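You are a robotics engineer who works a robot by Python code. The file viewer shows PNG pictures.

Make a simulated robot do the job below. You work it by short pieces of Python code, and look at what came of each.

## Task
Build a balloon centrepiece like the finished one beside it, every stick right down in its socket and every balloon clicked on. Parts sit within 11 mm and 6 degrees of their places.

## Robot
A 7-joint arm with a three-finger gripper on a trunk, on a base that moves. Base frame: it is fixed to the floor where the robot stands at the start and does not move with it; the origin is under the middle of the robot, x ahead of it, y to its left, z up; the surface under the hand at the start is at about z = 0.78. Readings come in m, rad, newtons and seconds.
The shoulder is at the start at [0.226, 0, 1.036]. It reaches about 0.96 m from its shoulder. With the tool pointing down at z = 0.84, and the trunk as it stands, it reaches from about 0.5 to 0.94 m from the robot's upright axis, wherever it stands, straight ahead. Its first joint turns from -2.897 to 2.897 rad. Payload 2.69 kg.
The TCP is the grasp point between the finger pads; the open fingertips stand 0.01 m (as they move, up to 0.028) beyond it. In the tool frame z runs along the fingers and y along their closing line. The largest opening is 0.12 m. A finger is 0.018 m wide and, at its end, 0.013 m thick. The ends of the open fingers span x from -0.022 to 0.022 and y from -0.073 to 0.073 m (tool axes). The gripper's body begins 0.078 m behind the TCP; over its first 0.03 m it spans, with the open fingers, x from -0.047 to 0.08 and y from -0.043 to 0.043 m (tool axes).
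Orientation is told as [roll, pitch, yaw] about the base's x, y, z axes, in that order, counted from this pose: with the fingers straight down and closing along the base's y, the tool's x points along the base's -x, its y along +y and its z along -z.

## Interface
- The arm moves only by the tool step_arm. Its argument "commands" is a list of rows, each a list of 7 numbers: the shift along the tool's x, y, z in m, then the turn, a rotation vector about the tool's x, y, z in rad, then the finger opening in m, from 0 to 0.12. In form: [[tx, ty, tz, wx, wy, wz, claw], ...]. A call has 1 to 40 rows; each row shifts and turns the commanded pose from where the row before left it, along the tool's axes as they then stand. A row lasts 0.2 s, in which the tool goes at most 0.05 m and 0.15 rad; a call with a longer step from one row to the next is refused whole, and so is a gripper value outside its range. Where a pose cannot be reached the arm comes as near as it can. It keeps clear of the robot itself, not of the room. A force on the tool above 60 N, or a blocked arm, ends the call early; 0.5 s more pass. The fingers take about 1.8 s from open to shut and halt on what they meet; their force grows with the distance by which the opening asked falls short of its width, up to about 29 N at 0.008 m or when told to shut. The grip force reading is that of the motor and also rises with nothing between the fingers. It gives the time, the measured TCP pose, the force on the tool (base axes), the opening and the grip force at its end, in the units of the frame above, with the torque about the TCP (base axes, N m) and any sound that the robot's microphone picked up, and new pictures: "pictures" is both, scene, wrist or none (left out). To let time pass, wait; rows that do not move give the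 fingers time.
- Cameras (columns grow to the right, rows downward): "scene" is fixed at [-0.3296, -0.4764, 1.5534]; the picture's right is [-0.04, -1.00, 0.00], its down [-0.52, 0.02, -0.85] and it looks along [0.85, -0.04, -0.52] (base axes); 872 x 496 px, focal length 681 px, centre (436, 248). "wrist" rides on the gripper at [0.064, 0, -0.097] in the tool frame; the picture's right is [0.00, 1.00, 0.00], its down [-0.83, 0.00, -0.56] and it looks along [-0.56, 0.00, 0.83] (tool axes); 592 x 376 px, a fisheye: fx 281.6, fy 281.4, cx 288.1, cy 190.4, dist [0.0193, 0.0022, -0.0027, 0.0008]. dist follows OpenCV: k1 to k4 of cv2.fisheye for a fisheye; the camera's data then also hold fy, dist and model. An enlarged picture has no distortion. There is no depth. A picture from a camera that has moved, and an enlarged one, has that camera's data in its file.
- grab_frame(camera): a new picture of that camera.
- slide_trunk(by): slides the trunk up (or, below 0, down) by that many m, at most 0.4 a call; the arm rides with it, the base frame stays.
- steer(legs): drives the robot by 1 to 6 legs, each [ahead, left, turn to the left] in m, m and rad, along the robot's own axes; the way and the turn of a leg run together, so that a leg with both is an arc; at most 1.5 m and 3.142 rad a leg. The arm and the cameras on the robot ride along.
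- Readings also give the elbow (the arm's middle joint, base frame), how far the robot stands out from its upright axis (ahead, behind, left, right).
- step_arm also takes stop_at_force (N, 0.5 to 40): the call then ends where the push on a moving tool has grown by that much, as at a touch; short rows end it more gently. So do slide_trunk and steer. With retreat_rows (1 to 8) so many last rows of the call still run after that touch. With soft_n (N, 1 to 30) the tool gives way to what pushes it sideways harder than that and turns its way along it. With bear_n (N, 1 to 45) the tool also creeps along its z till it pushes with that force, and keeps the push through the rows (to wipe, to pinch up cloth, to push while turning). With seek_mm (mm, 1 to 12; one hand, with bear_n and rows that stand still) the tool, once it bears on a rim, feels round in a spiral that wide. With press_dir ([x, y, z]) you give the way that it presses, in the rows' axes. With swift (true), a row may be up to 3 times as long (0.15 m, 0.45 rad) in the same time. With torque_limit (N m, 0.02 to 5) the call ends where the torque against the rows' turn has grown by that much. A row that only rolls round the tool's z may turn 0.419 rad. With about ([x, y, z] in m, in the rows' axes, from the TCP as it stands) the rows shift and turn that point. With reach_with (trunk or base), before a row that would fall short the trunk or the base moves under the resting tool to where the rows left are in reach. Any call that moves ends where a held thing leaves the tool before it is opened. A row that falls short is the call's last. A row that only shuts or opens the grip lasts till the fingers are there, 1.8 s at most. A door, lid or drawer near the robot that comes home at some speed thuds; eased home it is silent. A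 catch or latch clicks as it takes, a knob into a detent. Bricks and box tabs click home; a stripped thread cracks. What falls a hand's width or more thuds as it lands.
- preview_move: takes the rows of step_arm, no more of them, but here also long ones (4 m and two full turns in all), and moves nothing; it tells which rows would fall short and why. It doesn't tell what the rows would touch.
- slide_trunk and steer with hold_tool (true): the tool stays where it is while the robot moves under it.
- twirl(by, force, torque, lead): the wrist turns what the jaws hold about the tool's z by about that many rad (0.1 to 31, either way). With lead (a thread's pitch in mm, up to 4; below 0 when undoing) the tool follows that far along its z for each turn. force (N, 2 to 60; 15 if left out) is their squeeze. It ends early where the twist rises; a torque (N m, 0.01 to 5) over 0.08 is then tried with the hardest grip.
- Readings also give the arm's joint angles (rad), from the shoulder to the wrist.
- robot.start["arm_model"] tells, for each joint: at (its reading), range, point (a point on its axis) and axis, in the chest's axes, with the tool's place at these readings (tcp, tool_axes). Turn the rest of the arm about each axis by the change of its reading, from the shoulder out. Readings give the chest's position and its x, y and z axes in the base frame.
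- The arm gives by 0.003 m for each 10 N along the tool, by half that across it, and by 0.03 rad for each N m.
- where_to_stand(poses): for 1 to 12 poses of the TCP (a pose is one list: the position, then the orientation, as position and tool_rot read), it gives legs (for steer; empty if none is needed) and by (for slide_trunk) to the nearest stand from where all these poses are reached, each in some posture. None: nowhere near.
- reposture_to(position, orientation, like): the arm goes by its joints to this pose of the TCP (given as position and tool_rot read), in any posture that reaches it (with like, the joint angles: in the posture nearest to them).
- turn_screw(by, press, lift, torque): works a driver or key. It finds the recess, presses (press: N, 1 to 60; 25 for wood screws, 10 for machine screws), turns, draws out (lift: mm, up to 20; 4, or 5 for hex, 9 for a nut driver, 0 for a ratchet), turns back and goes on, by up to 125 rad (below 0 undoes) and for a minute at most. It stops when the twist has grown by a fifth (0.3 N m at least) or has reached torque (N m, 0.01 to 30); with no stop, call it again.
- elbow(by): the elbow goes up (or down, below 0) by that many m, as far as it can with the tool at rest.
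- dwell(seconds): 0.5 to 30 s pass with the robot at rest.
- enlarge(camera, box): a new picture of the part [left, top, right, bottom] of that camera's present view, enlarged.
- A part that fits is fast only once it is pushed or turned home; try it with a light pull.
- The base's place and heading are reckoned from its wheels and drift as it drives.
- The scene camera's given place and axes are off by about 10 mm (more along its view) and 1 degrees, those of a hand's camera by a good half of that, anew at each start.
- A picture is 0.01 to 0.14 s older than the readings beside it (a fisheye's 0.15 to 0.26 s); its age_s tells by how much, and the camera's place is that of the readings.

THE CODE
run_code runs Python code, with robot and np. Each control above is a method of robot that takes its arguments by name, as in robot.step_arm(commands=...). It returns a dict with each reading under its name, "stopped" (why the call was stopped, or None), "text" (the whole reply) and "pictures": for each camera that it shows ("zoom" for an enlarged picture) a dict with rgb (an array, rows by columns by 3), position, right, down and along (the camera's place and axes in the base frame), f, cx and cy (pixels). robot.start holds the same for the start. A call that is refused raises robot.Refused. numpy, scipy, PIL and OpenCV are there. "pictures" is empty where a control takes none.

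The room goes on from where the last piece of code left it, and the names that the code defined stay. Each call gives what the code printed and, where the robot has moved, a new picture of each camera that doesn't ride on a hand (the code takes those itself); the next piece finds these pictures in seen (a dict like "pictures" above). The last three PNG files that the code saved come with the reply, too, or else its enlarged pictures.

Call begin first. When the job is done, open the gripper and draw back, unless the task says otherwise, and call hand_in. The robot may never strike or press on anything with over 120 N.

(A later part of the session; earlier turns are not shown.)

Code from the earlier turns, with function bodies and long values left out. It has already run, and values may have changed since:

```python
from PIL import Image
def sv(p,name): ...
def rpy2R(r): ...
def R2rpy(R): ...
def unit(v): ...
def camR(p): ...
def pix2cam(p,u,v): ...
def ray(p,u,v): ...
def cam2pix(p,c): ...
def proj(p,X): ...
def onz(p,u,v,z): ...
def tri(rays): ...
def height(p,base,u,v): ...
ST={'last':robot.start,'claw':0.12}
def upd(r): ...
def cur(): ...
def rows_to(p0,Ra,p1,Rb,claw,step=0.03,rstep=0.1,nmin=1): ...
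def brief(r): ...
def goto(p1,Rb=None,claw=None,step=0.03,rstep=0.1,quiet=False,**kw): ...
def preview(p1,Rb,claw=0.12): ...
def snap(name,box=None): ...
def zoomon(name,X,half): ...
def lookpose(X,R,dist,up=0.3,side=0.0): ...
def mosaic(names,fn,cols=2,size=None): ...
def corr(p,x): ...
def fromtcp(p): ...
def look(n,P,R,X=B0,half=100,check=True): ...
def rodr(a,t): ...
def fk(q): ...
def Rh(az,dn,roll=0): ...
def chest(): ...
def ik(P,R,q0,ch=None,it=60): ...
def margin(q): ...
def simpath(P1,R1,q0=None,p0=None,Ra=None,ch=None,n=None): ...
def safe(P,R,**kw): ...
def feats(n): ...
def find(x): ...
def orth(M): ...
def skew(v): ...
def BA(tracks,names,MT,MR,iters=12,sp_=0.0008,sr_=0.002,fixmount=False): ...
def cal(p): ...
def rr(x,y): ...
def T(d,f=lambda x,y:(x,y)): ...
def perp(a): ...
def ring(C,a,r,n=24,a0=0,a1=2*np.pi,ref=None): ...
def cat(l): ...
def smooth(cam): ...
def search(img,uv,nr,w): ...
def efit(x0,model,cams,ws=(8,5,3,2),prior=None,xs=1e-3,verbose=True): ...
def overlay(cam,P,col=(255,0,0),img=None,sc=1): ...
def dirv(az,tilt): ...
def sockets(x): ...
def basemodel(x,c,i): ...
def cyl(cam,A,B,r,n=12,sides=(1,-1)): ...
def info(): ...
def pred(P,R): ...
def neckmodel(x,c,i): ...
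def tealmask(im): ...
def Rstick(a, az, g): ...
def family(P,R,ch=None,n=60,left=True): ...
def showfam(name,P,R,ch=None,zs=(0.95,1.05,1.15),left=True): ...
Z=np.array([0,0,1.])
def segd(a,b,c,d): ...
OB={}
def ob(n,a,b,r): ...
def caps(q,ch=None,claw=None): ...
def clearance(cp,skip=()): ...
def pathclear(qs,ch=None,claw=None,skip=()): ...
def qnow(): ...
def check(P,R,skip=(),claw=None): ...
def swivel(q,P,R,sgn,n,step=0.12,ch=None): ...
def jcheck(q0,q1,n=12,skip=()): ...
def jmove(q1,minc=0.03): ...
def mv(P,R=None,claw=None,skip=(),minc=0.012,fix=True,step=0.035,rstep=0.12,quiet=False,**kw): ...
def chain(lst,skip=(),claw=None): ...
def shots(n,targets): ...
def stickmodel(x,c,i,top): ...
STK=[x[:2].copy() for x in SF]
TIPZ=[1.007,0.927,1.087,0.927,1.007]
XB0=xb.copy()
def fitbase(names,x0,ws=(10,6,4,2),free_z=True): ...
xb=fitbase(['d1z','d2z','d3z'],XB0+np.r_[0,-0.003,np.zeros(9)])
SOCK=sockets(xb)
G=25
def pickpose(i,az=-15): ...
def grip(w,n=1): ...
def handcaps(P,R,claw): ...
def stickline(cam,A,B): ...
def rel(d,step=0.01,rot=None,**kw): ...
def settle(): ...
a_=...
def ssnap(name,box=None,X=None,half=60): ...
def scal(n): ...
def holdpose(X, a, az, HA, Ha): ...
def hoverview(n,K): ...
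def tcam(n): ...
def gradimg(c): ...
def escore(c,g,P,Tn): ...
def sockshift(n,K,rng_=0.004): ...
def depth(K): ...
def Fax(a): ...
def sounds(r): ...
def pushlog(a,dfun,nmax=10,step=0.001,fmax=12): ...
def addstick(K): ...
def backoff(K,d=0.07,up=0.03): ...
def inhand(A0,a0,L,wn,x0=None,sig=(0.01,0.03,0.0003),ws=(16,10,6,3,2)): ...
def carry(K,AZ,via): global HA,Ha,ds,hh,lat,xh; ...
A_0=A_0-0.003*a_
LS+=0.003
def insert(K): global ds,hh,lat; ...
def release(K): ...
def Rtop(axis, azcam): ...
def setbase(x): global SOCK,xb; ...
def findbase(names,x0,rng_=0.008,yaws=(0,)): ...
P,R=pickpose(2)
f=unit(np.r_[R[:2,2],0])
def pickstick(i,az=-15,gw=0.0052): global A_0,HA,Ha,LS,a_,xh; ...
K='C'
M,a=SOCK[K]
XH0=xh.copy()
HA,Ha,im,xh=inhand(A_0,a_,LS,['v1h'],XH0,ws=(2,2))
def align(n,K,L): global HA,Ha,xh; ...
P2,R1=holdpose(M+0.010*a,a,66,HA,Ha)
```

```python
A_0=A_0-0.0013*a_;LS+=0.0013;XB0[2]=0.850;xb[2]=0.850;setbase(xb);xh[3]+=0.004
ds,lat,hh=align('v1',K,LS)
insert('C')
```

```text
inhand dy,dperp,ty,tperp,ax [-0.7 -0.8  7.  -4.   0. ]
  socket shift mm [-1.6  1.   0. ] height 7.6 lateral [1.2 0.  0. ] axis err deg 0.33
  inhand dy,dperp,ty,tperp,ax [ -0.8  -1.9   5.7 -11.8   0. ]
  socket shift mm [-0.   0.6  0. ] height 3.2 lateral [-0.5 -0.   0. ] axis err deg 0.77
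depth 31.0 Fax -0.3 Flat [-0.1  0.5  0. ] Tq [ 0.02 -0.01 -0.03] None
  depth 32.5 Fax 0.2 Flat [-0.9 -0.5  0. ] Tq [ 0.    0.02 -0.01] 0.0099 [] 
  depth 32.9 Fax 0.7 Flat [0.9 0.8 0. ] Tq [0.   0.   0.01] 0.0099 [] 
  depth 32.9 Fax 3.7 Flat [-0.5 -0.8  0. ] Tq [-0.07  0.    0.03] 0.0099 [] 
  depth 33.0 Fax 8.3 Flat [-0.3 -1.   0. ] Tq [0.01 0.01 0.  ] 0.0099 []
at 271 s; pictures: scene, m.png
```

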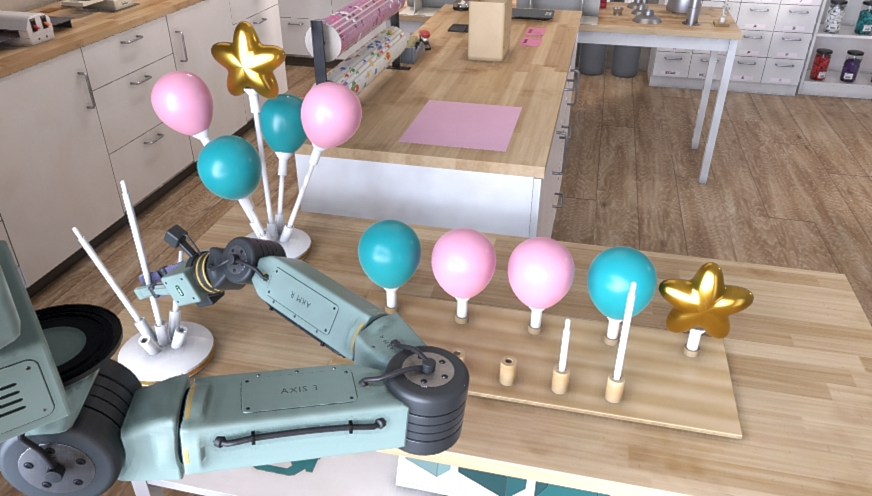

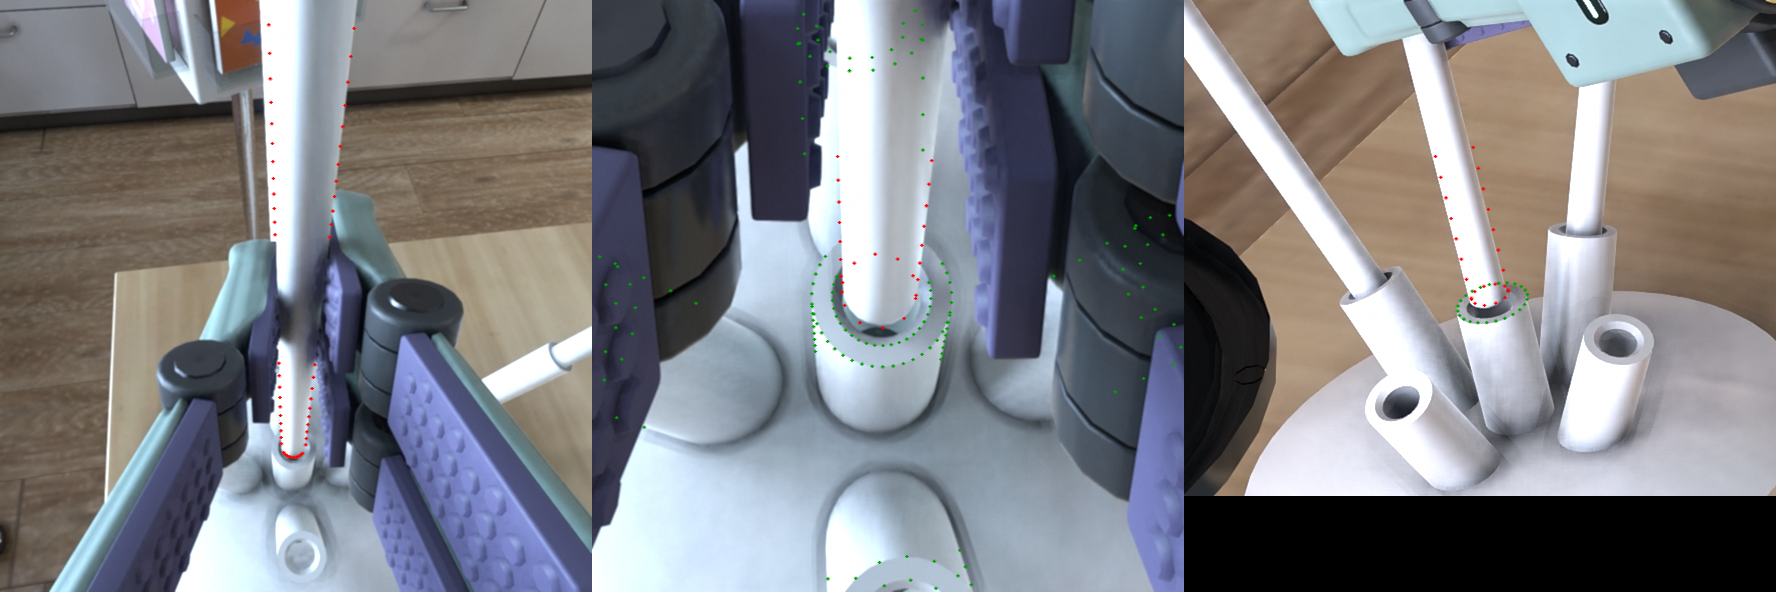

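```python
def release(K,w=0.03):
    M,a=SOCK[K];F=np.array(ST['last']['force'])@a
    rel(max(0.001,F*0.00035)*a,step=0.002);grip(0.016);grip(w);addstick(K)
    backoff(K,0.055,0.015);settle()
release('C',0.028)
ZG=0.882
P,R=pickpose(3);M,a=SOCK['N']
for AZ in (62,71,80):
    R2=Rstick(a,AZ,G);print(AZ)
    chain([([0.55,-0.25,1.0],Rh(45,28)),([0.48,-0.50,1.0],Rh(-10,26)),(P-0.055*f+[0,0,0.06],R),(P-0.04*f,R),(P,R),(P+[0,0,0.075],R),([0.50,-0.52,1.0],Rh(-5,25)),([0.54,-0.32,1.0],Rh(30,25)),([0.52,-0.13,0.99],Rh(AZ,25,-15)),(M+0.13*a-0.008*R2[:,2],R2),(M+0.06*a-0.008*R2[:,2],R2)],skip=('stk3',),claw=0.028)
```

```text
opening 0.0151 grip 0.1 F [0.9, -0.3, -1.0] None
opening 0.0275 grip 0.2 F [1.0, 0.0, 0.5] None
at [ 0.5754 -0.105   0.9417] err mm [-0.6  0.3 -1.2] mrad [ 1. -0. -1.] q [ 0.67  1.42 -1.49  2.33 -0.99  0.76 -0.73] elb [ 0.19 -0.49  0.99] F [-0.3, -0.6, -0.5] cl (0.059, 'fc', 'stF')
62
[ 0.55 -0.25  1.  ] True [ 1.02  1.51 -1.32  2.32 -0.9   0.84 -0.61] q1max 1.02 elb [ 0.06 -0.48  1.03] (0.05, 'fb', 'stC')
[ 0.48 -0.5   1.  ] True [ 1.52  1.88 -1.49  2.34 -1.33  0.3   0.03] q1max 1.52 elb [-0.08 -0.37  1.15] (0.126, 'fc', 'bal0')
[ 0.426 -0.697  0.945] True [ 1.4   1.48 -1.48  1.78 -1.12  0.64 -0.59] q1max 1.51 elb [-0.06 -0.41  1.01] (0.057, 'fb', 'stk4')
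[ 0.44  -0.701  0.885] True [ 1.37  1.39 -1.56  1.75 -1.17  0.58 -0.64] q1max 1.39 elb [-0.04 -0.42  0.98] (0.038, 'fc', 'hold3')
[ 0.479 -0.712  0.885] True [ 1.26  1.41 -1.57  1.68 -1.19  0.54 -0.6 ] q1max 1.32 elb [-0.02 -0.44  0.98] (0.027, 'fc', 'hold3')
[ 0.479 -0.712  0.96 ] True [ 1.26  1.53 -1.48  1.69 -1.14  0.6  -0.51] q1max 1.26 elb [-0.02 -0.44  1.03] (0.045, 'fbp', 'stk4')
[ 0.5  -0.52  1.  ] True [ 1.42  1.71 -1.46  2.21 -1.21  0.45 -0.21] q1max 1.42 elb [-0.06 -0.4   1.09] (0.066, 'fbp', 'stk4')
[ 0.54 -0.32  1.  ] True [ 1.2   1.51 -1.35  2.34 -0.97  0.72 -0.53] q1max 1.41 elb [ 0.   -0.45  1.02] (0.111, 'fb', 'bal1')
[ 0.52 -0.13  0.99] True [ 0.86  1.39 -1.33  2.45 -0.93  0.86 -0.86] q1max 1.18 elb [ 0.12 -0.49  0.98] (0.07, 'fb', 'stC')
[ 0.508 -0.026  0.968] False [ 0.66  1.72 -1.56  2.57 -1.09  0.26 -0.82] q1max 0.85 elb [ 0.19 -0.49  1.09] (0.013, 'fc', 'stC')
[ 0.535 -0.035  0.905] False [ 0.57  1.82 -1.89  2.57 -1.09 -0.06 -1.03] q1max 0.64 elb [ 0.22 -0.49  1.12] (0.006, 'fc', 'stC')
71
[ 0.55 -0.25  1.  ] True [ 1.02  1.51 -1.32  2.32 -0.9   0.84 -0.61] q1max 1.02 elb [ 0.06 -0.48  1.03] (0.05, 'fb', 'stC')
[ 0.48 -0.5   1.  ] True [ 1.52  1.88 -1.49  2.34 -1.33  0.3   0.03] q1max 1.52 elb [-0.08 -0.37  1.15] (0.126, 'fc', 'bal0')
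[ 0.426 -0.697  0.945] True [ 1.4   1.48 -1.48  1.78 -1.12  0.64 -0.59] q1max 1.51 elb [-0.06 -0.41  1.01] (0.057, 'fb', 'stk4')
[ 0.44  -0.701  0.885] True [ 1.37  1.39 -1.56  1.75 -1.17  0.58 -0.64] q1max 1.39 elb [-0.04 -0.42  0.98] (0.038, 'fc', 'hold3')
[ 0.479 -0.712  0.885] True [ 1.26  1.41 -1.57  1.68 -1.19  0.54 -0.6 ] q1max 1.32 elb [-0.02 -0.44  0.98] (0.027, 'fc', 'hold3')
[ 0.479 -0.712  0.96 ] True [ 1.26  1.53 -1.48  1.69 -1.14  0.6  -0.51] q1max 1.26 elb [-0.02 -0.44  1.03] (0.045, 'fbp', 'stk4')
[ 0.5  -0.52  1.  ] True [ 1.42  1.71 -1.46  2.21 -1.21  0.45 -0.21] q1max 1.42 elb [-0.06 -0.4   1.09] (0.066, 'fbp', 'stk4')
[ 0.54 -0.32  1.  ] True [ 1.2   1.51 -1.35  2.34 -0.97  0.72 -0.53] q1max 1.41 elb [ 0.   -0.45  1.02] (0.111, 'fb', 'bal1')
[ 0.52 -0.13  0.99] True [ 0.77  1.34 -1.31  2.35 -0.84  1.01 -1.  ] q1max 1.17 elb [ 0.15 -0.49  0.97] (0.068, 'fb', 'stC')
[ 0.509 -0.026  0.969] False [ 0.65  1.57 -1.47  2.57 -1.17  0.49 -0.78] q1max 0.77 elb [ 0.19 -0.5   1.04] (0.032, 'fc', 'stC')
[ 0.536 -0.035  0.905] False [ 0.63  1.67 -1.77  2.57 -1.32  0.23 -0.84] q1max 0.65 elb [ 0.2  -0.5   1.07] (0.022, 'fc', 'stC')
80
[ 0.55 -0.25  1.  ] True [ 1.02  1.51 -1.32  2.32 -0.9   0.84 -0.61] q1max 1.02 elb [ 0.06 -0.48  1.03] (0.05, 'fb', 'stC')
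[ 0.48 -0.5   1.  ] True [ 1.52  1.88 -1.49  2.34 -1.33  0.3   0.03] q1max 1.52 elb [-0.08 -0.37  1.15] (0.126, 'fc', 'bal0')
[ 0.426 -0.697  0.945] True [ 1.4   1.48 -1.48  1.78 -1.12  0.64 -0.59] q1max 1.51 elb [-0.06 -0.41  1.01] (0.057, 'fb', 'stk4')
[ 0.44  -0.701  0.885] True [ 1.37  1.39 -1.56  1.75 -1.17  0.58 -0.64] q1max 1.39 elb [-0.04 -0.42  0.98] (0.038, 'fc', 'hold3')
[ 0.479 -0.712  0.885] True [ 1.26  1.41 -1.57  1.68 -1.19  0.54 -0.6 ] q1max 1.32 elb [-0.02 -0.44  0.98] (0.027, 'fc', 'hold3')
[ 0.479 -0.712  0.96 ] True [ 1.26  1.53 -1.48  1.69 -1.14  0.6  -0.51] q1max 1.26 elb [-0.02 -0.44  1.03] (0.045, 'fbp', 'stk4')
[ 0.5  -0.52  1.  ] True [ 1.42  1.71 -1.46  2.21 -1.21  0.45 -0.21] q1max 1.42 elb [-0.06 -0.4   1.09] (0.066, 'fbp', 'stk4')
[ 0.54 -0.32  1.  ] True [ 1.2   1.51 -1.35  2.34 -0.97  0.72 -0.53] q1max 1.41 elb [ 0.   -0.45  1.02] (0.111, 'fb', 'bal1')
[ 0.52 -0.13  0.99] True [ 0.68  1.32 -1.29  2.26 -0.77  1.15 -1.12] q1max 1.17 elb [ 0.18 -0.49  0.96] (0.067, 'fb', 'stC')
[ 0.51  -0.026  0.969] False [ 0.62  1.47 -1.41  2.57 -1.18  0.66 -0.81] q1max 0.69 elb [ 0.2  -0.5   1.01] (0.044, 'fc', 'stC')
[ 0.537 -0.036  0.905] True [ 0.61  1.39 -1.62  2.49 -1.29  0.63 -0.94] q1max 0.62 elb [ 0.21 -0.49  0.97] (0.024, 'fc', 'stC')
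at 275 s; pictures: scene
```

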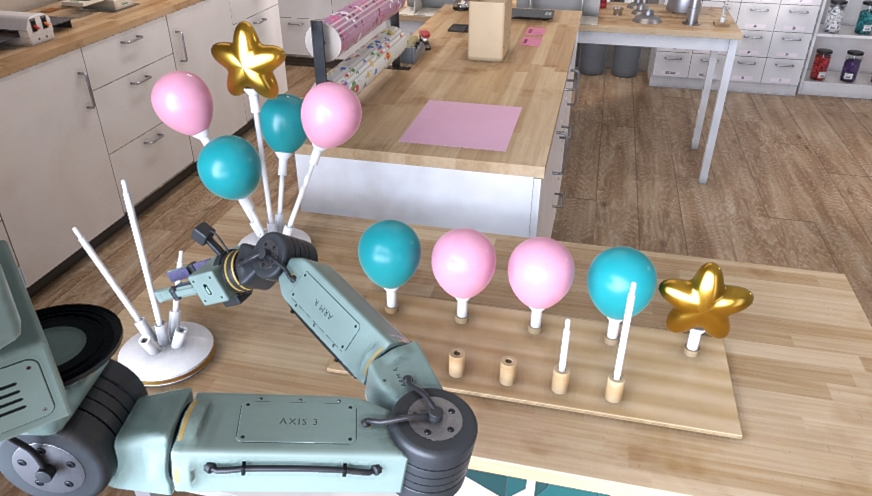

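```python
for AZ in (88,95,102):
    R2=Rstick(a,AZ,G);print(AZ)
    q0=np.array([1.2,1.51,-1.35,2.34,-0.97,0.72,-0.53]);p=np.array([0.54,-0.32,1.0]);Ra=Rh(30,25)
    for P_,R_ in [(np.array([0.53,-0.15,1.0]),Rh(AZ-10,25,-15)),(M+0.12*a-0.008*R2[:,2],R2),(M+0.06*a-0.008*R2[:,2],R2),(M+0.075*a-0.06*unit(R2[:,2]-a*(R2[:,2]@a)),R2)]:
        qs,ok=simpath(P_,R_,q0,p,Ra);q0,p,Ra=qs[-1],P_,R_;print(ok,np.round(q0,2),pathclear(qs,skip=('stk3',),claw=0.026))
```

```text
88
True [ 0.69  1.33 -1.26  2.21 -0.75  1.17 -1.12] (0.077, 'fb', 'stC')
True [ 0.55  1.43 -1.39  2.48 -1.09  0.8  -0.94] (0.039, 'fc', 'stC')
True [ 0.55  1.36 -1.55  2.42 -1.18  0.79 -1.06] (0.025, 'fc', 'stC')
True [ 0.67  1.33 -1.48  2.38 -1.03  0.93 -1.19] (0.024, 'fc', 'stC')
95
True [ 0.62  1.32 -1.25  2.13 -0.7   1.27 -1.2 ] (0.077, 'fb', 'stC')
True [ 0.49  1.42 -1.36  2.41 -1.02  0.92 -1.03] (0.039, 'fc', 'stC')
True [ 0.49  1.35 -1.51  2.35 -1.11  0.91 -1.14] (0.022, 'fcp', 'stC')
True [ 0.59  1.34 -1.43  2.3  -0.98  1.04 -1.25] (0.022, 'fc', 'stC')
102
True [ 0.55  1.32 -1.24  2.06 -0.66  1.37 -1.27] (0.076, 'fb', 'stC')
True [ 0.42  1.43 -1.33  2.34 -0.96  1.03 -1.1 ] (0.04, 'fc', 'stC')
True [ 0.42  1.36 -1.47  2.28 -1.05  1.02 -1.21] (0.019, 'fcp', 'stC')
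True [ 0.5   1.36 -1.4   2.22 -0.94  1.15 -1.3 ] (0.02, 'fc', 'stC')
at 275 s; pictures: none, as the robot has not moved
```

```python
def carry(K,AZ,via):
    global ds,lat,hh,HA,Ha,xh
    M,a=SOCK[K]
    for P,R in via: mv(P,R,fix=False,quiet=True)
    P1,R1=holdpose(M+0.03*a,a,AZ,HA,Ha);mv(P1,R1,fix=False);settle()
    snap('cy',[148,40,428,320]);HA,Ha,im,xh=inhand(A_0,a_,LS,['cy'],xh,ws=(4,3,2))
    P2,R1=holdpose(M+0.009*a,a,AZ,HA,Ha);mv(P2,R1,step=0.012,minc=0.005)
    ds,lat,hh=align('v1',K,LS)
mv([0.55,-0.25,1.0],Rh(45,28),fix=False,quiet=True);grip(0.036)
mv([0.49,-0.50,0.99],Rh(-5,28),fix=False)
pickstick(3);A_0=A_0-0.001*a_;LS+=0.001
K='N';carry('N',92,[([0.50,-0.52,1.0],Rh(-5,25)),([0.54,-0.32,1.0],Rh(30,25)),([0.53,-0.15,1.0],Rh(80,25,-15))])
```

```text
opening 0.0354 grip 0.0 F [0.4, 0.1, 0.0] None
at [ 0.4891 -0.5015  0.9891] err mm [-0.9 -1.5 -0.9] mrad [-1. -5. -0.] q [ 1.47  1.76 -1.46  2.26 -1.2   0.46 -0.18] elb [-0.07 -0.39  1.1 ] F [-1.4, 0.1, -0.4] cl (0.119, 'fb', 'bal1')
at [ 0.479  -0.711   0.8854] err mm [0.1 0.6 0. ] mrad [ 5. -6.  1.] q [ 1.26  1.41 -1.55  1.68 -1.18  0.55 -0.6 ] elb [-0.01 -0.44  0.98] F [0.1, -0.2, -0.3] cl (0.027, 'fc', 'hold3')
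opening 0.0155 grip 0.3 F [0.4, -0.2, -0.2] None
opening 0.0089 grip 17.6 F [1.0, 0.3, 0.8] None
  inhand dy,dperp,ty,tperp,ax [-0.4 -2.  10.9  2.  -0.1]
t 291.4 pos [ 0.4778 -0.7099  0.9613] rpy [-0.014  1.139  2.868] F [0.9, 0.4, -0.4] open 0.0097 grip 20.0 stopped None
at [ 0.5131 -0.0271  0.9637] err mm [-0.9 -1.8  0.9] mrad [-0.  5. -1.] q [ 0.52  1.42 -1.36  2.45 -1.04  0.88 -0.99] elb [ 0.24 -0.49  0.99] F [-0.1, -0.3, 0.4] cl (0.056, 'fcp', 'stC')
  inhand dy,dperp,ty,tperp,ax [-0.5 -0.4 14.   4.6 -3.6]
at [ 0.519  -0.0283  0.9498] err mm [-1.4  0.8  1.9] mrad [ 6. -1.  6.] q [ 0.52  1.39 -1.4   2.44 -1.06  0.88 -1.03] elb [ 0.24 -0.49  0.98] F [0.0, -0.7, -0.7] cl (0.05, 'fcp', 'stC')
  inhand dy,dperp,ty,tperp,ax [-0.5 -0.6 15.   3.7 -3.3]
  socket shift mm [-0.1  0.3  0. ] height 11.6 lateral [-0.3  0.8 -0.2] axis err deg 0.50
at 301 s; pictures: scene, p.png, m.png
```

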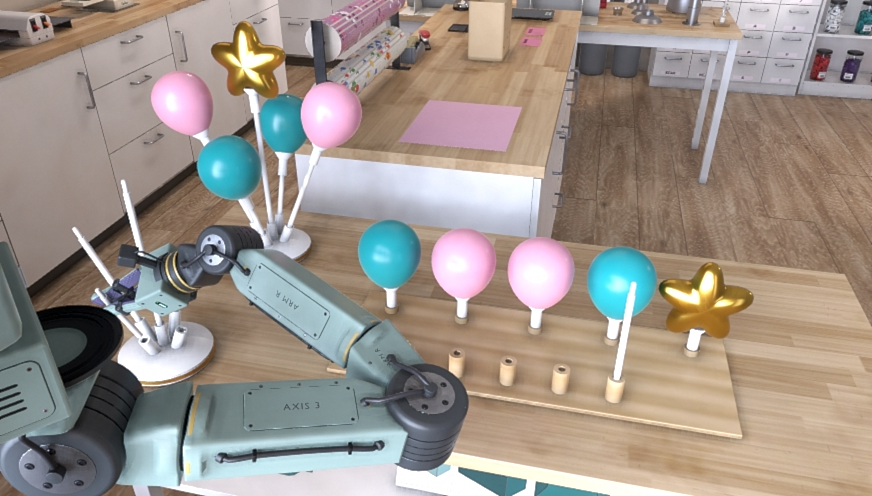

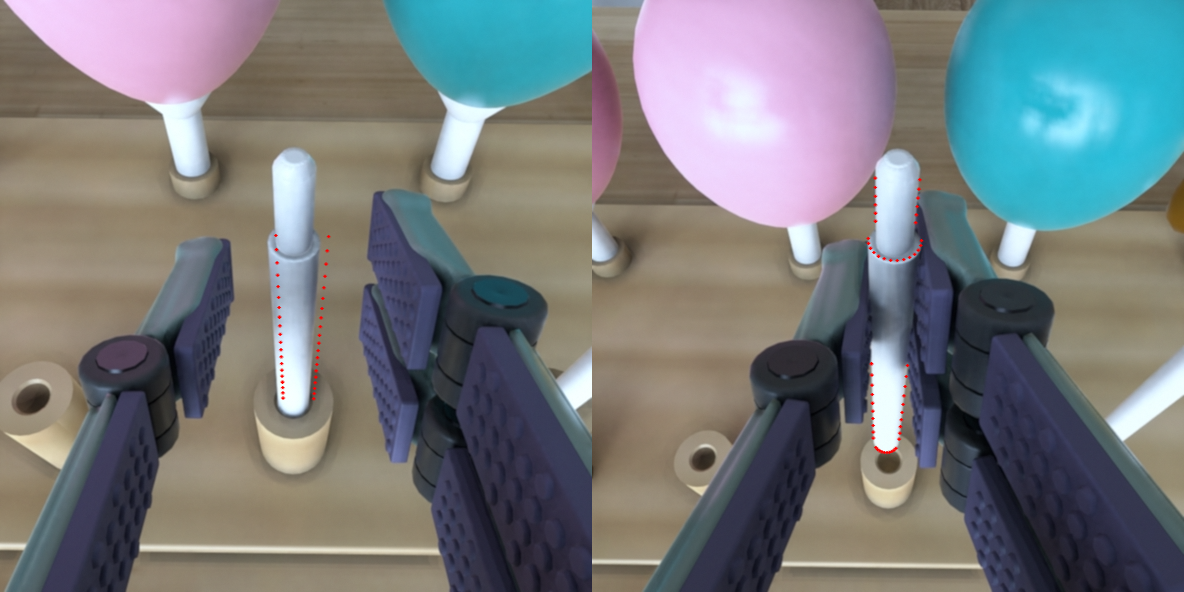

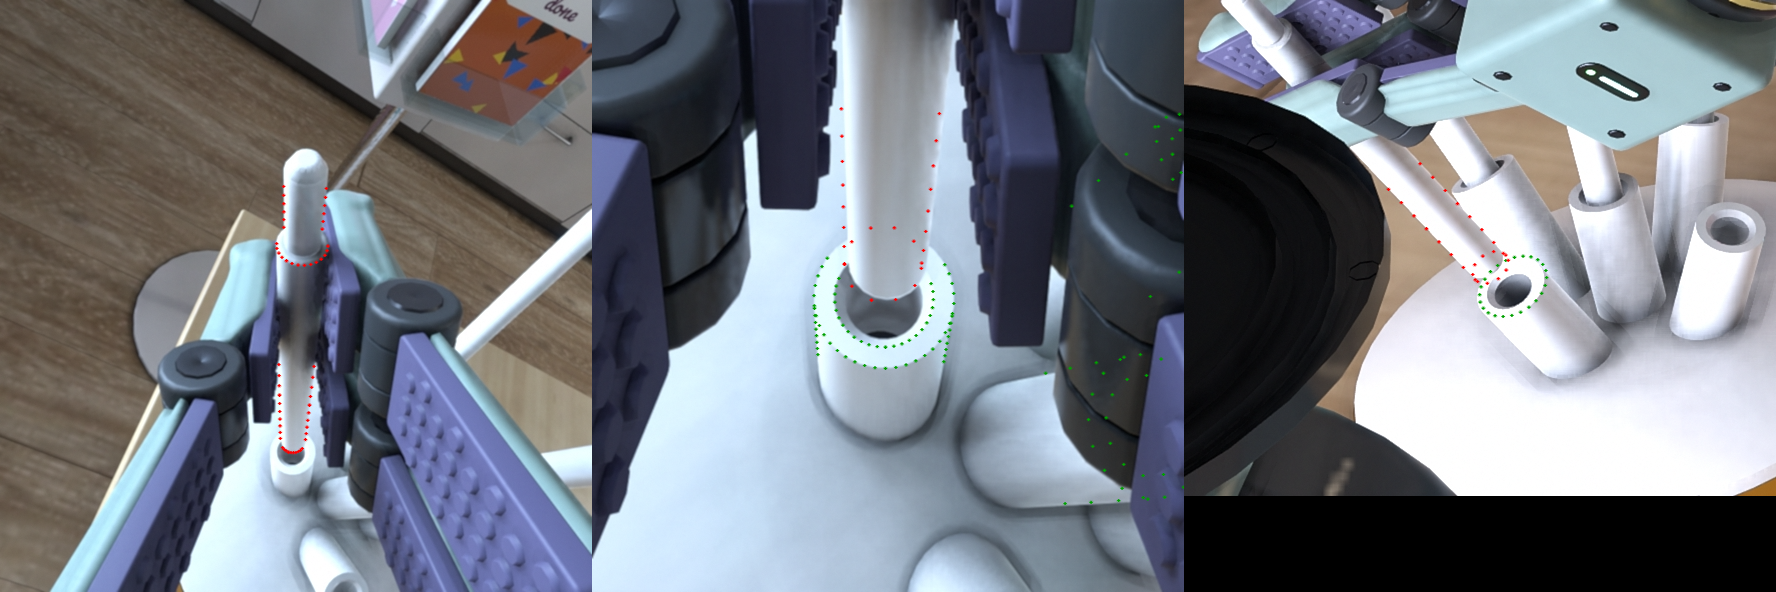

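```python
_inh=inhand
def inhand(A0,a0,L,wn,x0=None,sig=(0.01,0.006,0.00001),ws=(16,10,6,3,2)): return _inh(A0,a0,L,wn,x0,sig,ws)
xh=np.array([-0.0004,-0.0015,0.011,0.002,0])
ds,lat,hh=align('v1',K,LS)
insert('N')
```

```text
inhand dy,dperp,ty,tperp,ax [-0.5 -1.2 15.5  8.2  0. ]
  socket shift mm [-0.1  0.3  0. ] height 14.9 lateral [-0.3 -0.2 -0.1] axis err deg 0.24
  inhand dy,dperp,ty,tperp,ax [-0.6 -1.1 16.5  5.6  0. ]
  socket shift mm [0. 0. 0.] height 2.5 lateral [ 0.3  1.7 -0.1] axis err deg 0.49
  inhand dy,dperp,ty,tperp,ax [-0.5 -1.1 15.3  6.6  0. ]
  socket shift mm [-1.   0.5  0. ] height 1.7 lateral [ 0.3 -0.3  0.1] axis err deg 0.42
depth 14.6 Fax -0.6 Flat [-1.   2.5 -0.8] Tq [0.25 0.03 0.12] stopped in row 11: the force on the tool changed by as much as was asked; the commanded pose now lies on the row's line, as far along as the tool got
at 307 s; pictures: scene, m.png
```

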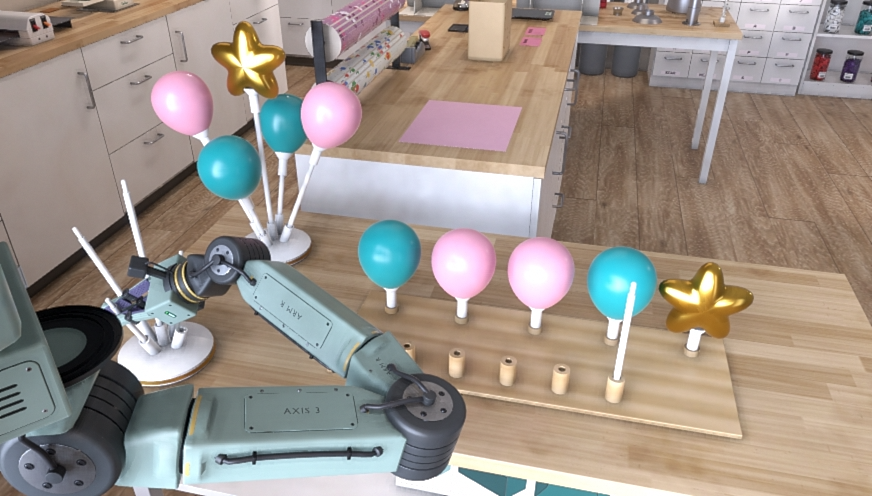

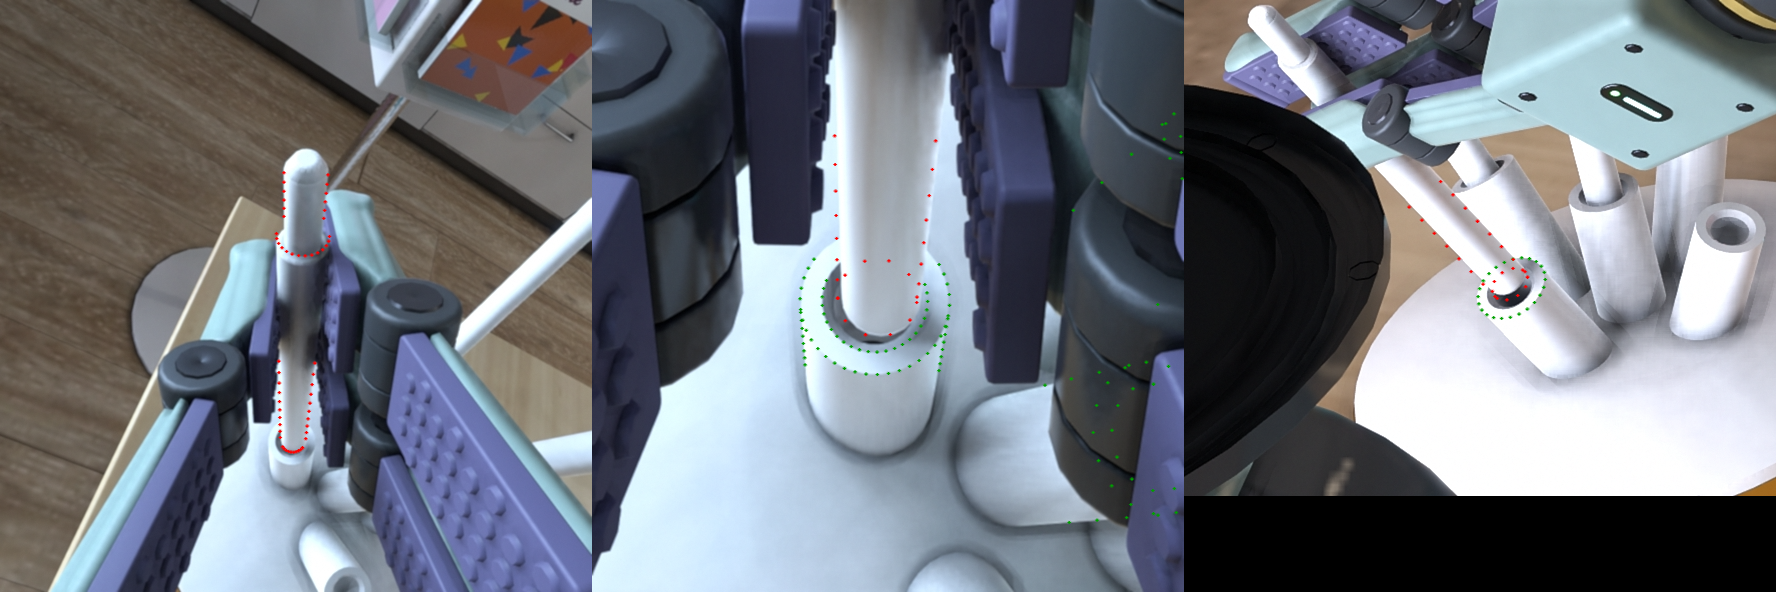

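```python
M,a=SOCK[K]
def ease(a,gain=0.0005):
    r=upd(robot.dwell(seconds=0.8));F=np.array(r['force']);Fl=F-a*(F@a)
    if np.linalg.norm(Fl)>0.9: rel(Fl*gain,step=0.002);settle()
    print('  ease',np.round(Fl,1),'->',Fax(a))
ease(a);ease(a)
r=rel(-(0.031-depth(K))*a,step=0.002,stop_at_force=4);settle();print('depth %.1f'%(depth(K)*1000),Fax(a),r['stopped'])
if depth(K)>0.025: ease(a);pushlog(a,lambda:depth(K),nmax=9,fmax=7)
```

```text
ease [-0.3  3.1 -0.6] -> Fax -0.7 Flat [0.3 0.8 0. ] Tq [ 0.08 -0.04  0.06]
  ease [-0.2  1.4 -0.3] -> Fax -0.3 Flat [1.1 0.2 0.4] Tq [ 0.02 -0.07  0.01]
depth 30.7 Fax 1.7 Flat [2.2 1.9 0.6] Tq [ 0.06 -0.19  0.01] None
  ease [2.8 3.1 0.7] -> Fax 0.0 Flat [-0.3 -1.9  0.2] Tq [-0.18 -0.03 -0.04]
  depth 31.3 Fax -0.9 Flat [ 0.4 -2.3  0.5] Tq [-0.18 -0.02 -0.06] 0.0097 [] 
  depth 32.1 Fax -0.3 Flat [-1.4 -1.  -0.4] Tq [-0.07  0.02 -0.03] 0.0097 [] 
  depth 32.6 Fax 0.2 Flat [ 0.2 -0.2  0.1] Tq [-0.05  0.09 -0.08] 0.0097 [] 
  depth 33.9 Fax 0.6 Flat [ 0.4 -1.7  0.4] Tq [-0.19  0.03 -0.03] 0.0097 [] 
  depth 33.9 Fax 3.2 Flat [-0.5 -1.6  0. ] Tq [-0.17  0.07 -0.08] 0.0097 [] 
  depth 34.0 Fax 6.3 Flat [-0.7 -3.5  0.2] Tq [-0.18  0.05 -0.09] 0.0097 [] 
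  depth 34.0 Fax 10.7 Flat [-1.1 -2.6 -0.1] Tq [-0.2   0.06 -0.08] 0.0097 []
at 322 s; pictures: scene
```

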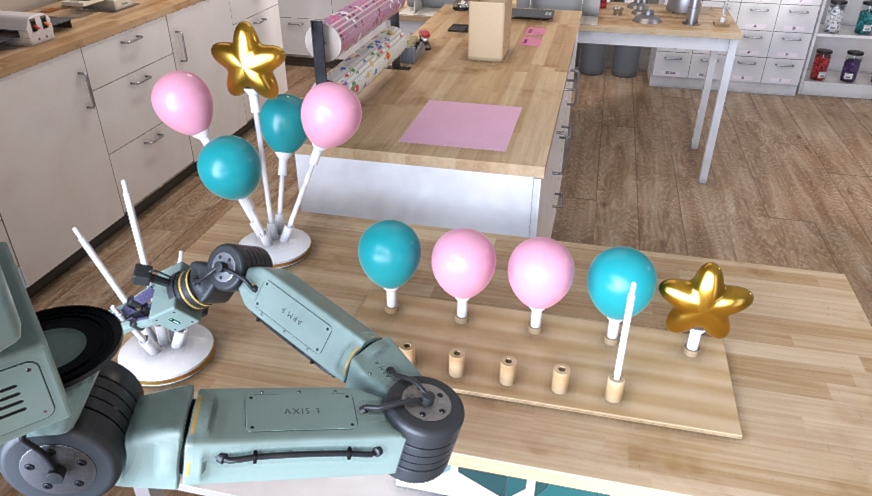

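```python
release('N',0.026)
ZG=0.90
P,R=pickpose(4);M,a=SOCK['R'];AZ=68;R2=Rstick(a,AZ,G)
chain([([0.52,-0.22,0.99],Rh(65,25)),([0.49,-0.50,0.99],Rh(0,28)),(P-0.055*f+[0,0,0.06],R),(P-0.04*f,R),(P,R),(P+[0,0,0.075],R),([0.50,-0.52,1.02],Rh(0,25)),([0.54,-0.32,1.03],Rh(35,20)),([0.56,-0.2,1.02],Rh(62,8)),(M+0.14*a-0.008*R2[:,2],R2),(M+0.077*a-0.008*R2[:,2],R2),(M+0.09*a-0.065*unit(R2[:,2]-a*(R2[:,2]@a)),R2)],skip=('stk4',),claw=0.03)
```

```text
opening 0.0162 grip 0.0 F [0.1, 0.6, 0.0] None
opening 0.0257 grip 0.1 F [0.1, 0.1, 0.2] None
at [ 0.531  -0.0859  0.9273] err mm [ 0.3 -0.1 -0.8] mrad [0. 0. 0.] q [ 0.63  1.31 -1.43  2.34 -1.    1.02 -1.23] elb [ 0.2  -0.48  0.95] F [0.1, 0.0, 0.0] cl (0.033, 'fc', 'stC')
[ 0.52 -0.22  0.99] True [ 0.94  1.39 -1.32  2.23 -0.71  1.1  -0.91] q1max 0.94 elb [ 0.09 -0.48  0.98] (0.044, 'fb', 'stC')
[ 0.49 -0.5   0.99] True [ 1.44  1.67 -1.44  2.21 -1.1   0.57 -0.35] q1max 1.44 elb [-0.06 -0.4   1.08] (0.117, 'fb', 'bal1')
[ 0.402 -0.779  0.963] True [ 1.27  1.46 -1.37  1.43 -0.98  0.83 -0.81] q1max 1.44 elb [-0.02 -0.44  1.  ] (0.111, 'fc', 'hold4')
[ 0.416 -0.783  0.903] True [ 1.24  1.37 -1.42  1.41 -1.02  0.78 -0.87] q1max 1.26 elb [-0.01 -0.44  0.97] (0.053, 'fc', 'hold4')
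[ 0.455 -0.793  0.903] True [ 1.14  1.39 -1.43  1.34 -1.03  0.75 -0.85] q1max 1.19 elb [ 0.02 -0.46  0.98] (0.043, 'fc', 'hold4')
[ 0.455 -0.793  0.978] True [ 1.14  1.5  -1.37  1.34 -0.99  0.8  -0.76] q1max 1.14 elb [ 0.02 -0.46  1.02] (0.067, 'fc', 'hold4')
[ 0.5  -0.52  1.02] True [ 1.4   1.65 -1.38  2.14 -1.05  0.59 -0.39] q1max 1.40 elb [-0.05 -0.41  1.07] (0.081, 'fb', 'bal3')
[ 0.54 -0.32  1.03] True [ 1.16  1.44 -1.28  2.27 -0.84  0.81 -0.66] q1max 1.39 elb [ 0.01 -0.46  1.  ] (0.117, 'fc', 'bal1')
[ 0.56 -0.2   1.02] True [ 0.86  1.19 -1.32  2.22 -0.7   0.95 -0.92] q1max 1.12 elb [ 0.12 -0.47  0.91] (0.118, 'fa', 'stC')
[ 0.566 -0.152  0.975] True [ 0.81  1.03 -1.46  2.21 -0.73  0.94 -1.04] q1max 0.85 elb [ 0.15 -0.45  0.85] (0.075, 'fa', 'stC')
[ 0.575 -0.127  0.918] True [ 0.82  0.95 -1.61  2.19 -0.82  0.91 -1.13] q1max 0.82 elb [ 0.15 -0.43  0.83] (0.04, 'box', 'table')
[ 0.553 -0.18   0.903] True [ 0.94  0.94 -1.61  2.13 -0.76  1.07 -1.21] q1max 0.94 elb [ 0.11 -0.42  0.82] (0.025, 'box', 'table')
at 325 s; pictures: scene
```

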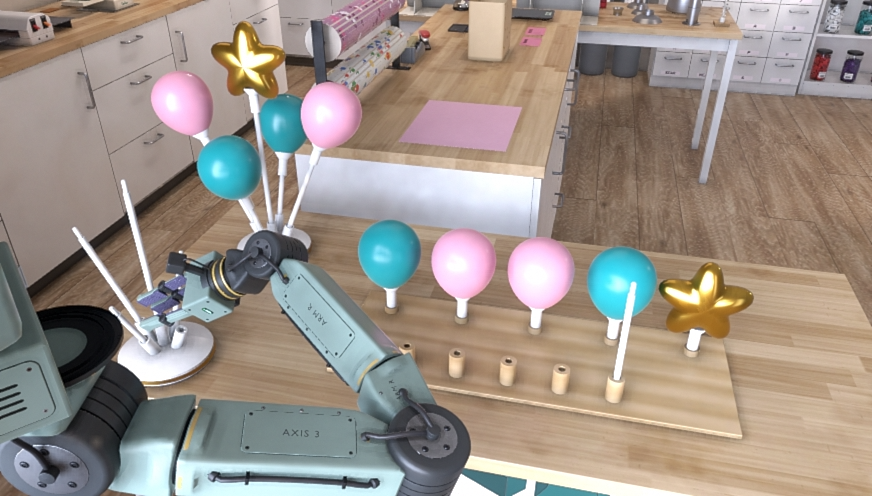

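```python
mv([0.52,-0.22,0.99],Rh(65,25),fix=False,quiet=True);grip(0.036)
mv([0.49,-0.50,0.99],Rh(0,28),fix=False,quiet=True)
pickstick(4,gw=0.0058);A_0=A_0-0.001*a_;LS+=0.001
mv([0.50,-0.52,1.02],Rh(0,25),fix=False,quiet=True);mv([0.54,-0.32,1.03],Rh(35,20),fix=False,quiet=True)
upd(robot.elbow(by=0.1));info()
K='R';carry('R',62,[([0.56,-0.2,1.03],Rh(58,8))])
```

```text
opening 0.036 grip 0.0 F [-0.2, -0.3, 0.8] None
at [ 0.4544 -0.793   0.903 ] err mm [-0.7  0.3 -0.4] mrad [ 3.  5. -3.] q [ 1.14  1.38 -1.42  1.34 -1.05  0.76 -0.84] elb [ 0.03 -0.46  0.98] F [-0.1, 0.0, 0.2] cl (0.046, 'fc', 'hold4')
opening 0.0158 grip 0.1 F [-0.3, 0.2, -0.3] None
opening 0.0096 grip 14.2 F [0.1, 0.8, -0.1] None
  inhand dy,dperp,ty,tperp,ax [-0.  -1.   8.3 -7.8  0. ]
t 342.7 pos [ 0.452  -0.792   0.9783] rpy [-0.004  1.127  2.876] F [-1.3, 1.0, 0.6] open 0.0096 grip 19.2 stopped None
elbow [-0.0016, -0.4439, 1.0978] q [1.222, 1.709, -1.419, 2.278, -0.466, 0.623, -0.993]
at [ 0.5651 -0.154   0.9772] err mm [-0.3 -3.   1.8] mrad [ 7.  4. -2.] q [ 0.88  1.31 -1.61  2.29 -0.46  0.68 -1.24] elb [ 0.11 -0.48  0.94] F [-0.5, 0.2, -0.6] cl (0.074, 'fa', 'stC')
  inhand dy,dperp,ty,tperp,ax [ -0.   -1.    9.7 -11.5   0. ]
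at [ 0.5682 -0.1438  0.9562] err mm [ 0.  -0.4 -0.9] mrad [-0. -4. -0.] q [ 0.87  1.28 -1.66  2.29 -0.5   0.65 -1.26] elb [ 0.12 -0.47  0.93] F [-0.4, -1.1, -0.6] cl (0.063, 'fa', 'stC')
  inhand dy,dperp,ty,tperp,ax [ 0.  -1.   9.2 -8.8  0. ]
  socket shift mm [-0.4  1.1  0. ] height 8.7 lateral [ 0.8 -1.9 -0.7] axis err deg 0.23
at 352 s; pictures: scene, p.png, m.png
```

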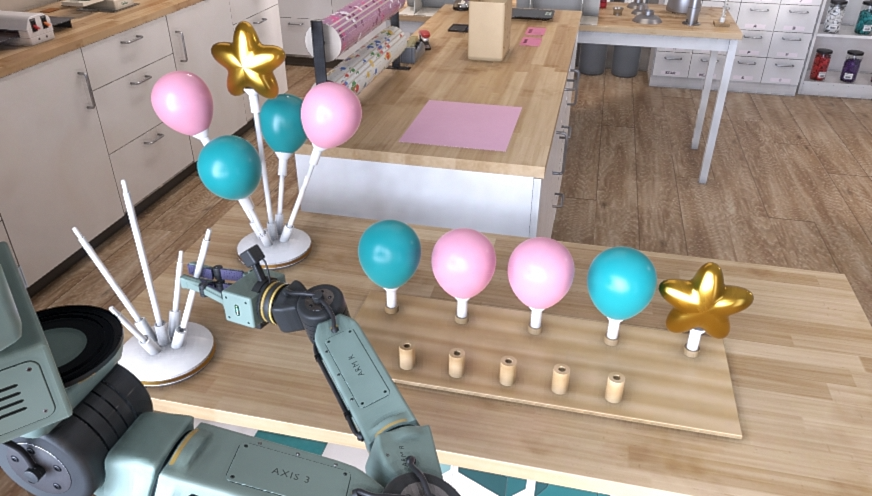

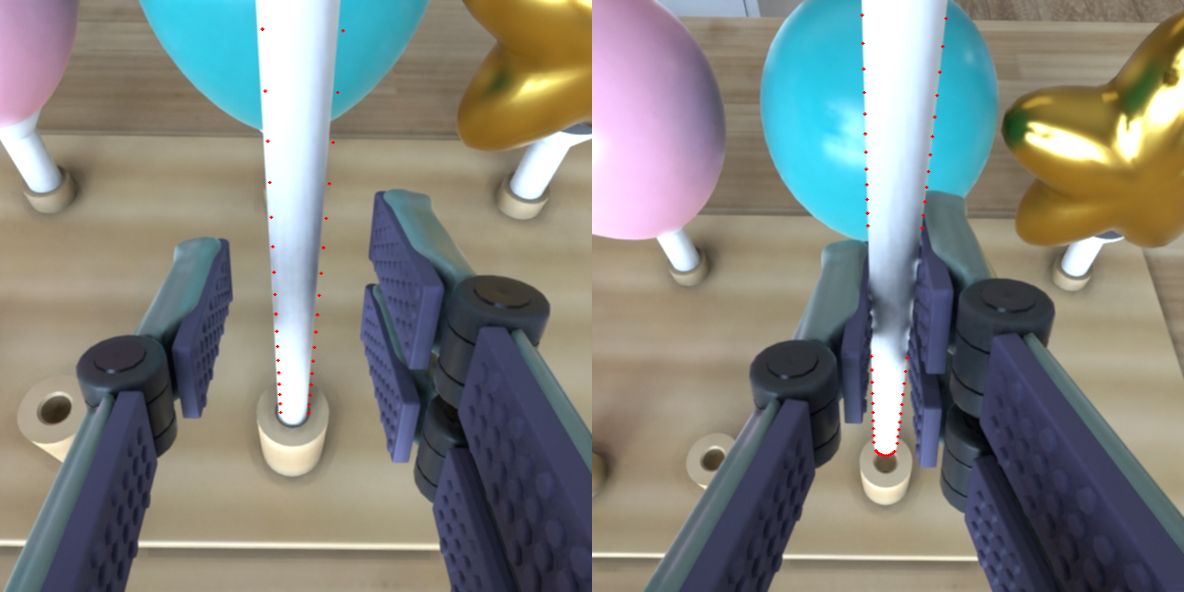

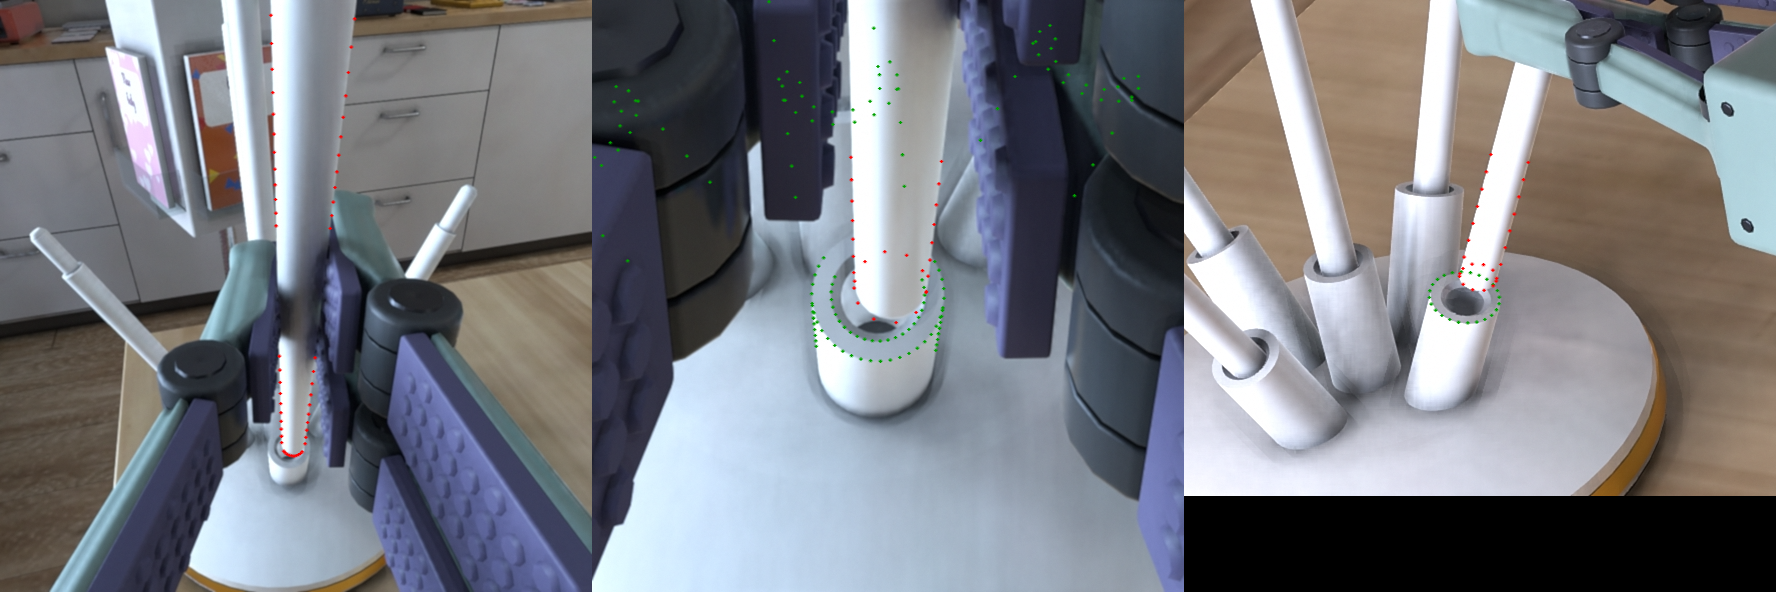

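```python
M,a=SOCK[K]
insert('R')
for it in range(3):
    if 0.005<depth(K)<0.022:
        ease(a,0.0004);r=rel(-(0.031-depth(K))*a,step=0.002,stop_at_force=4);settle();print('depth %.1f'%(depth(K)*1000),Fax(a),r['stopped'])
        if depth(K)>0.022: pushlog(a,lambda:depth(K),nmax=12,fmax=7)
```

```text
inhand dy,dperp,ty,tperp,ax [ 0.  -1.   9.1 -7.   0. ]
  socket shift mm [-0.4 -1.1  0. ] height 2.2 lateral [ 1.4 -0.9 -0.2] axis err deg 0.30
  inhand dy,dperp,ty,tperp,ax [-0.  -1.1  9.6 -9.1  0. ]
  socket shift mm [-1.3 -0.9  0. ] height 2.6 lateral [-0.1  0.4  0.1] axis err deg 0.16
depth 31.1 Fax -0.7 Flat [-1.3 -0.1 -0.2] Tq [-0.04  0.07  0.05] None
  depth 33.3 Fax 0.7 Flat [-1.4  0.3 -0.1] Tq [0.03 0.02 0.01] 0.0096 [] 
  depth 34.6 Fax -0.4 Flat [ 0.7 -0.8 -0.2] Tq [-0.04 -0.06 -0.03] 0.0096 [] 
  depth 34.9 Fax 3.6 Flat [ 0.3 -0.9 -0.4] Tq [-0.02 -0.01 -0.02] 0.0096 [] 
  depth 34.8 Fax 3.6 Flat [ 0.7 -0.8 -0.2] Tq [-0.06 -0.05  0.01] 0.0096 [] 
  depth 34.9 Fax 6.2 Flat [0.6 0.1 0.1] Tq [ 0.03 -0.05 -0.05] 0.0096 [] 
  depth 34.9 Fax 7.9 Flat [-0.8 -1.1 -0.6] Tq [-0.09  0.04  0.  ] 0.0096 []
at 364 s; pictures: scene, m.png
```

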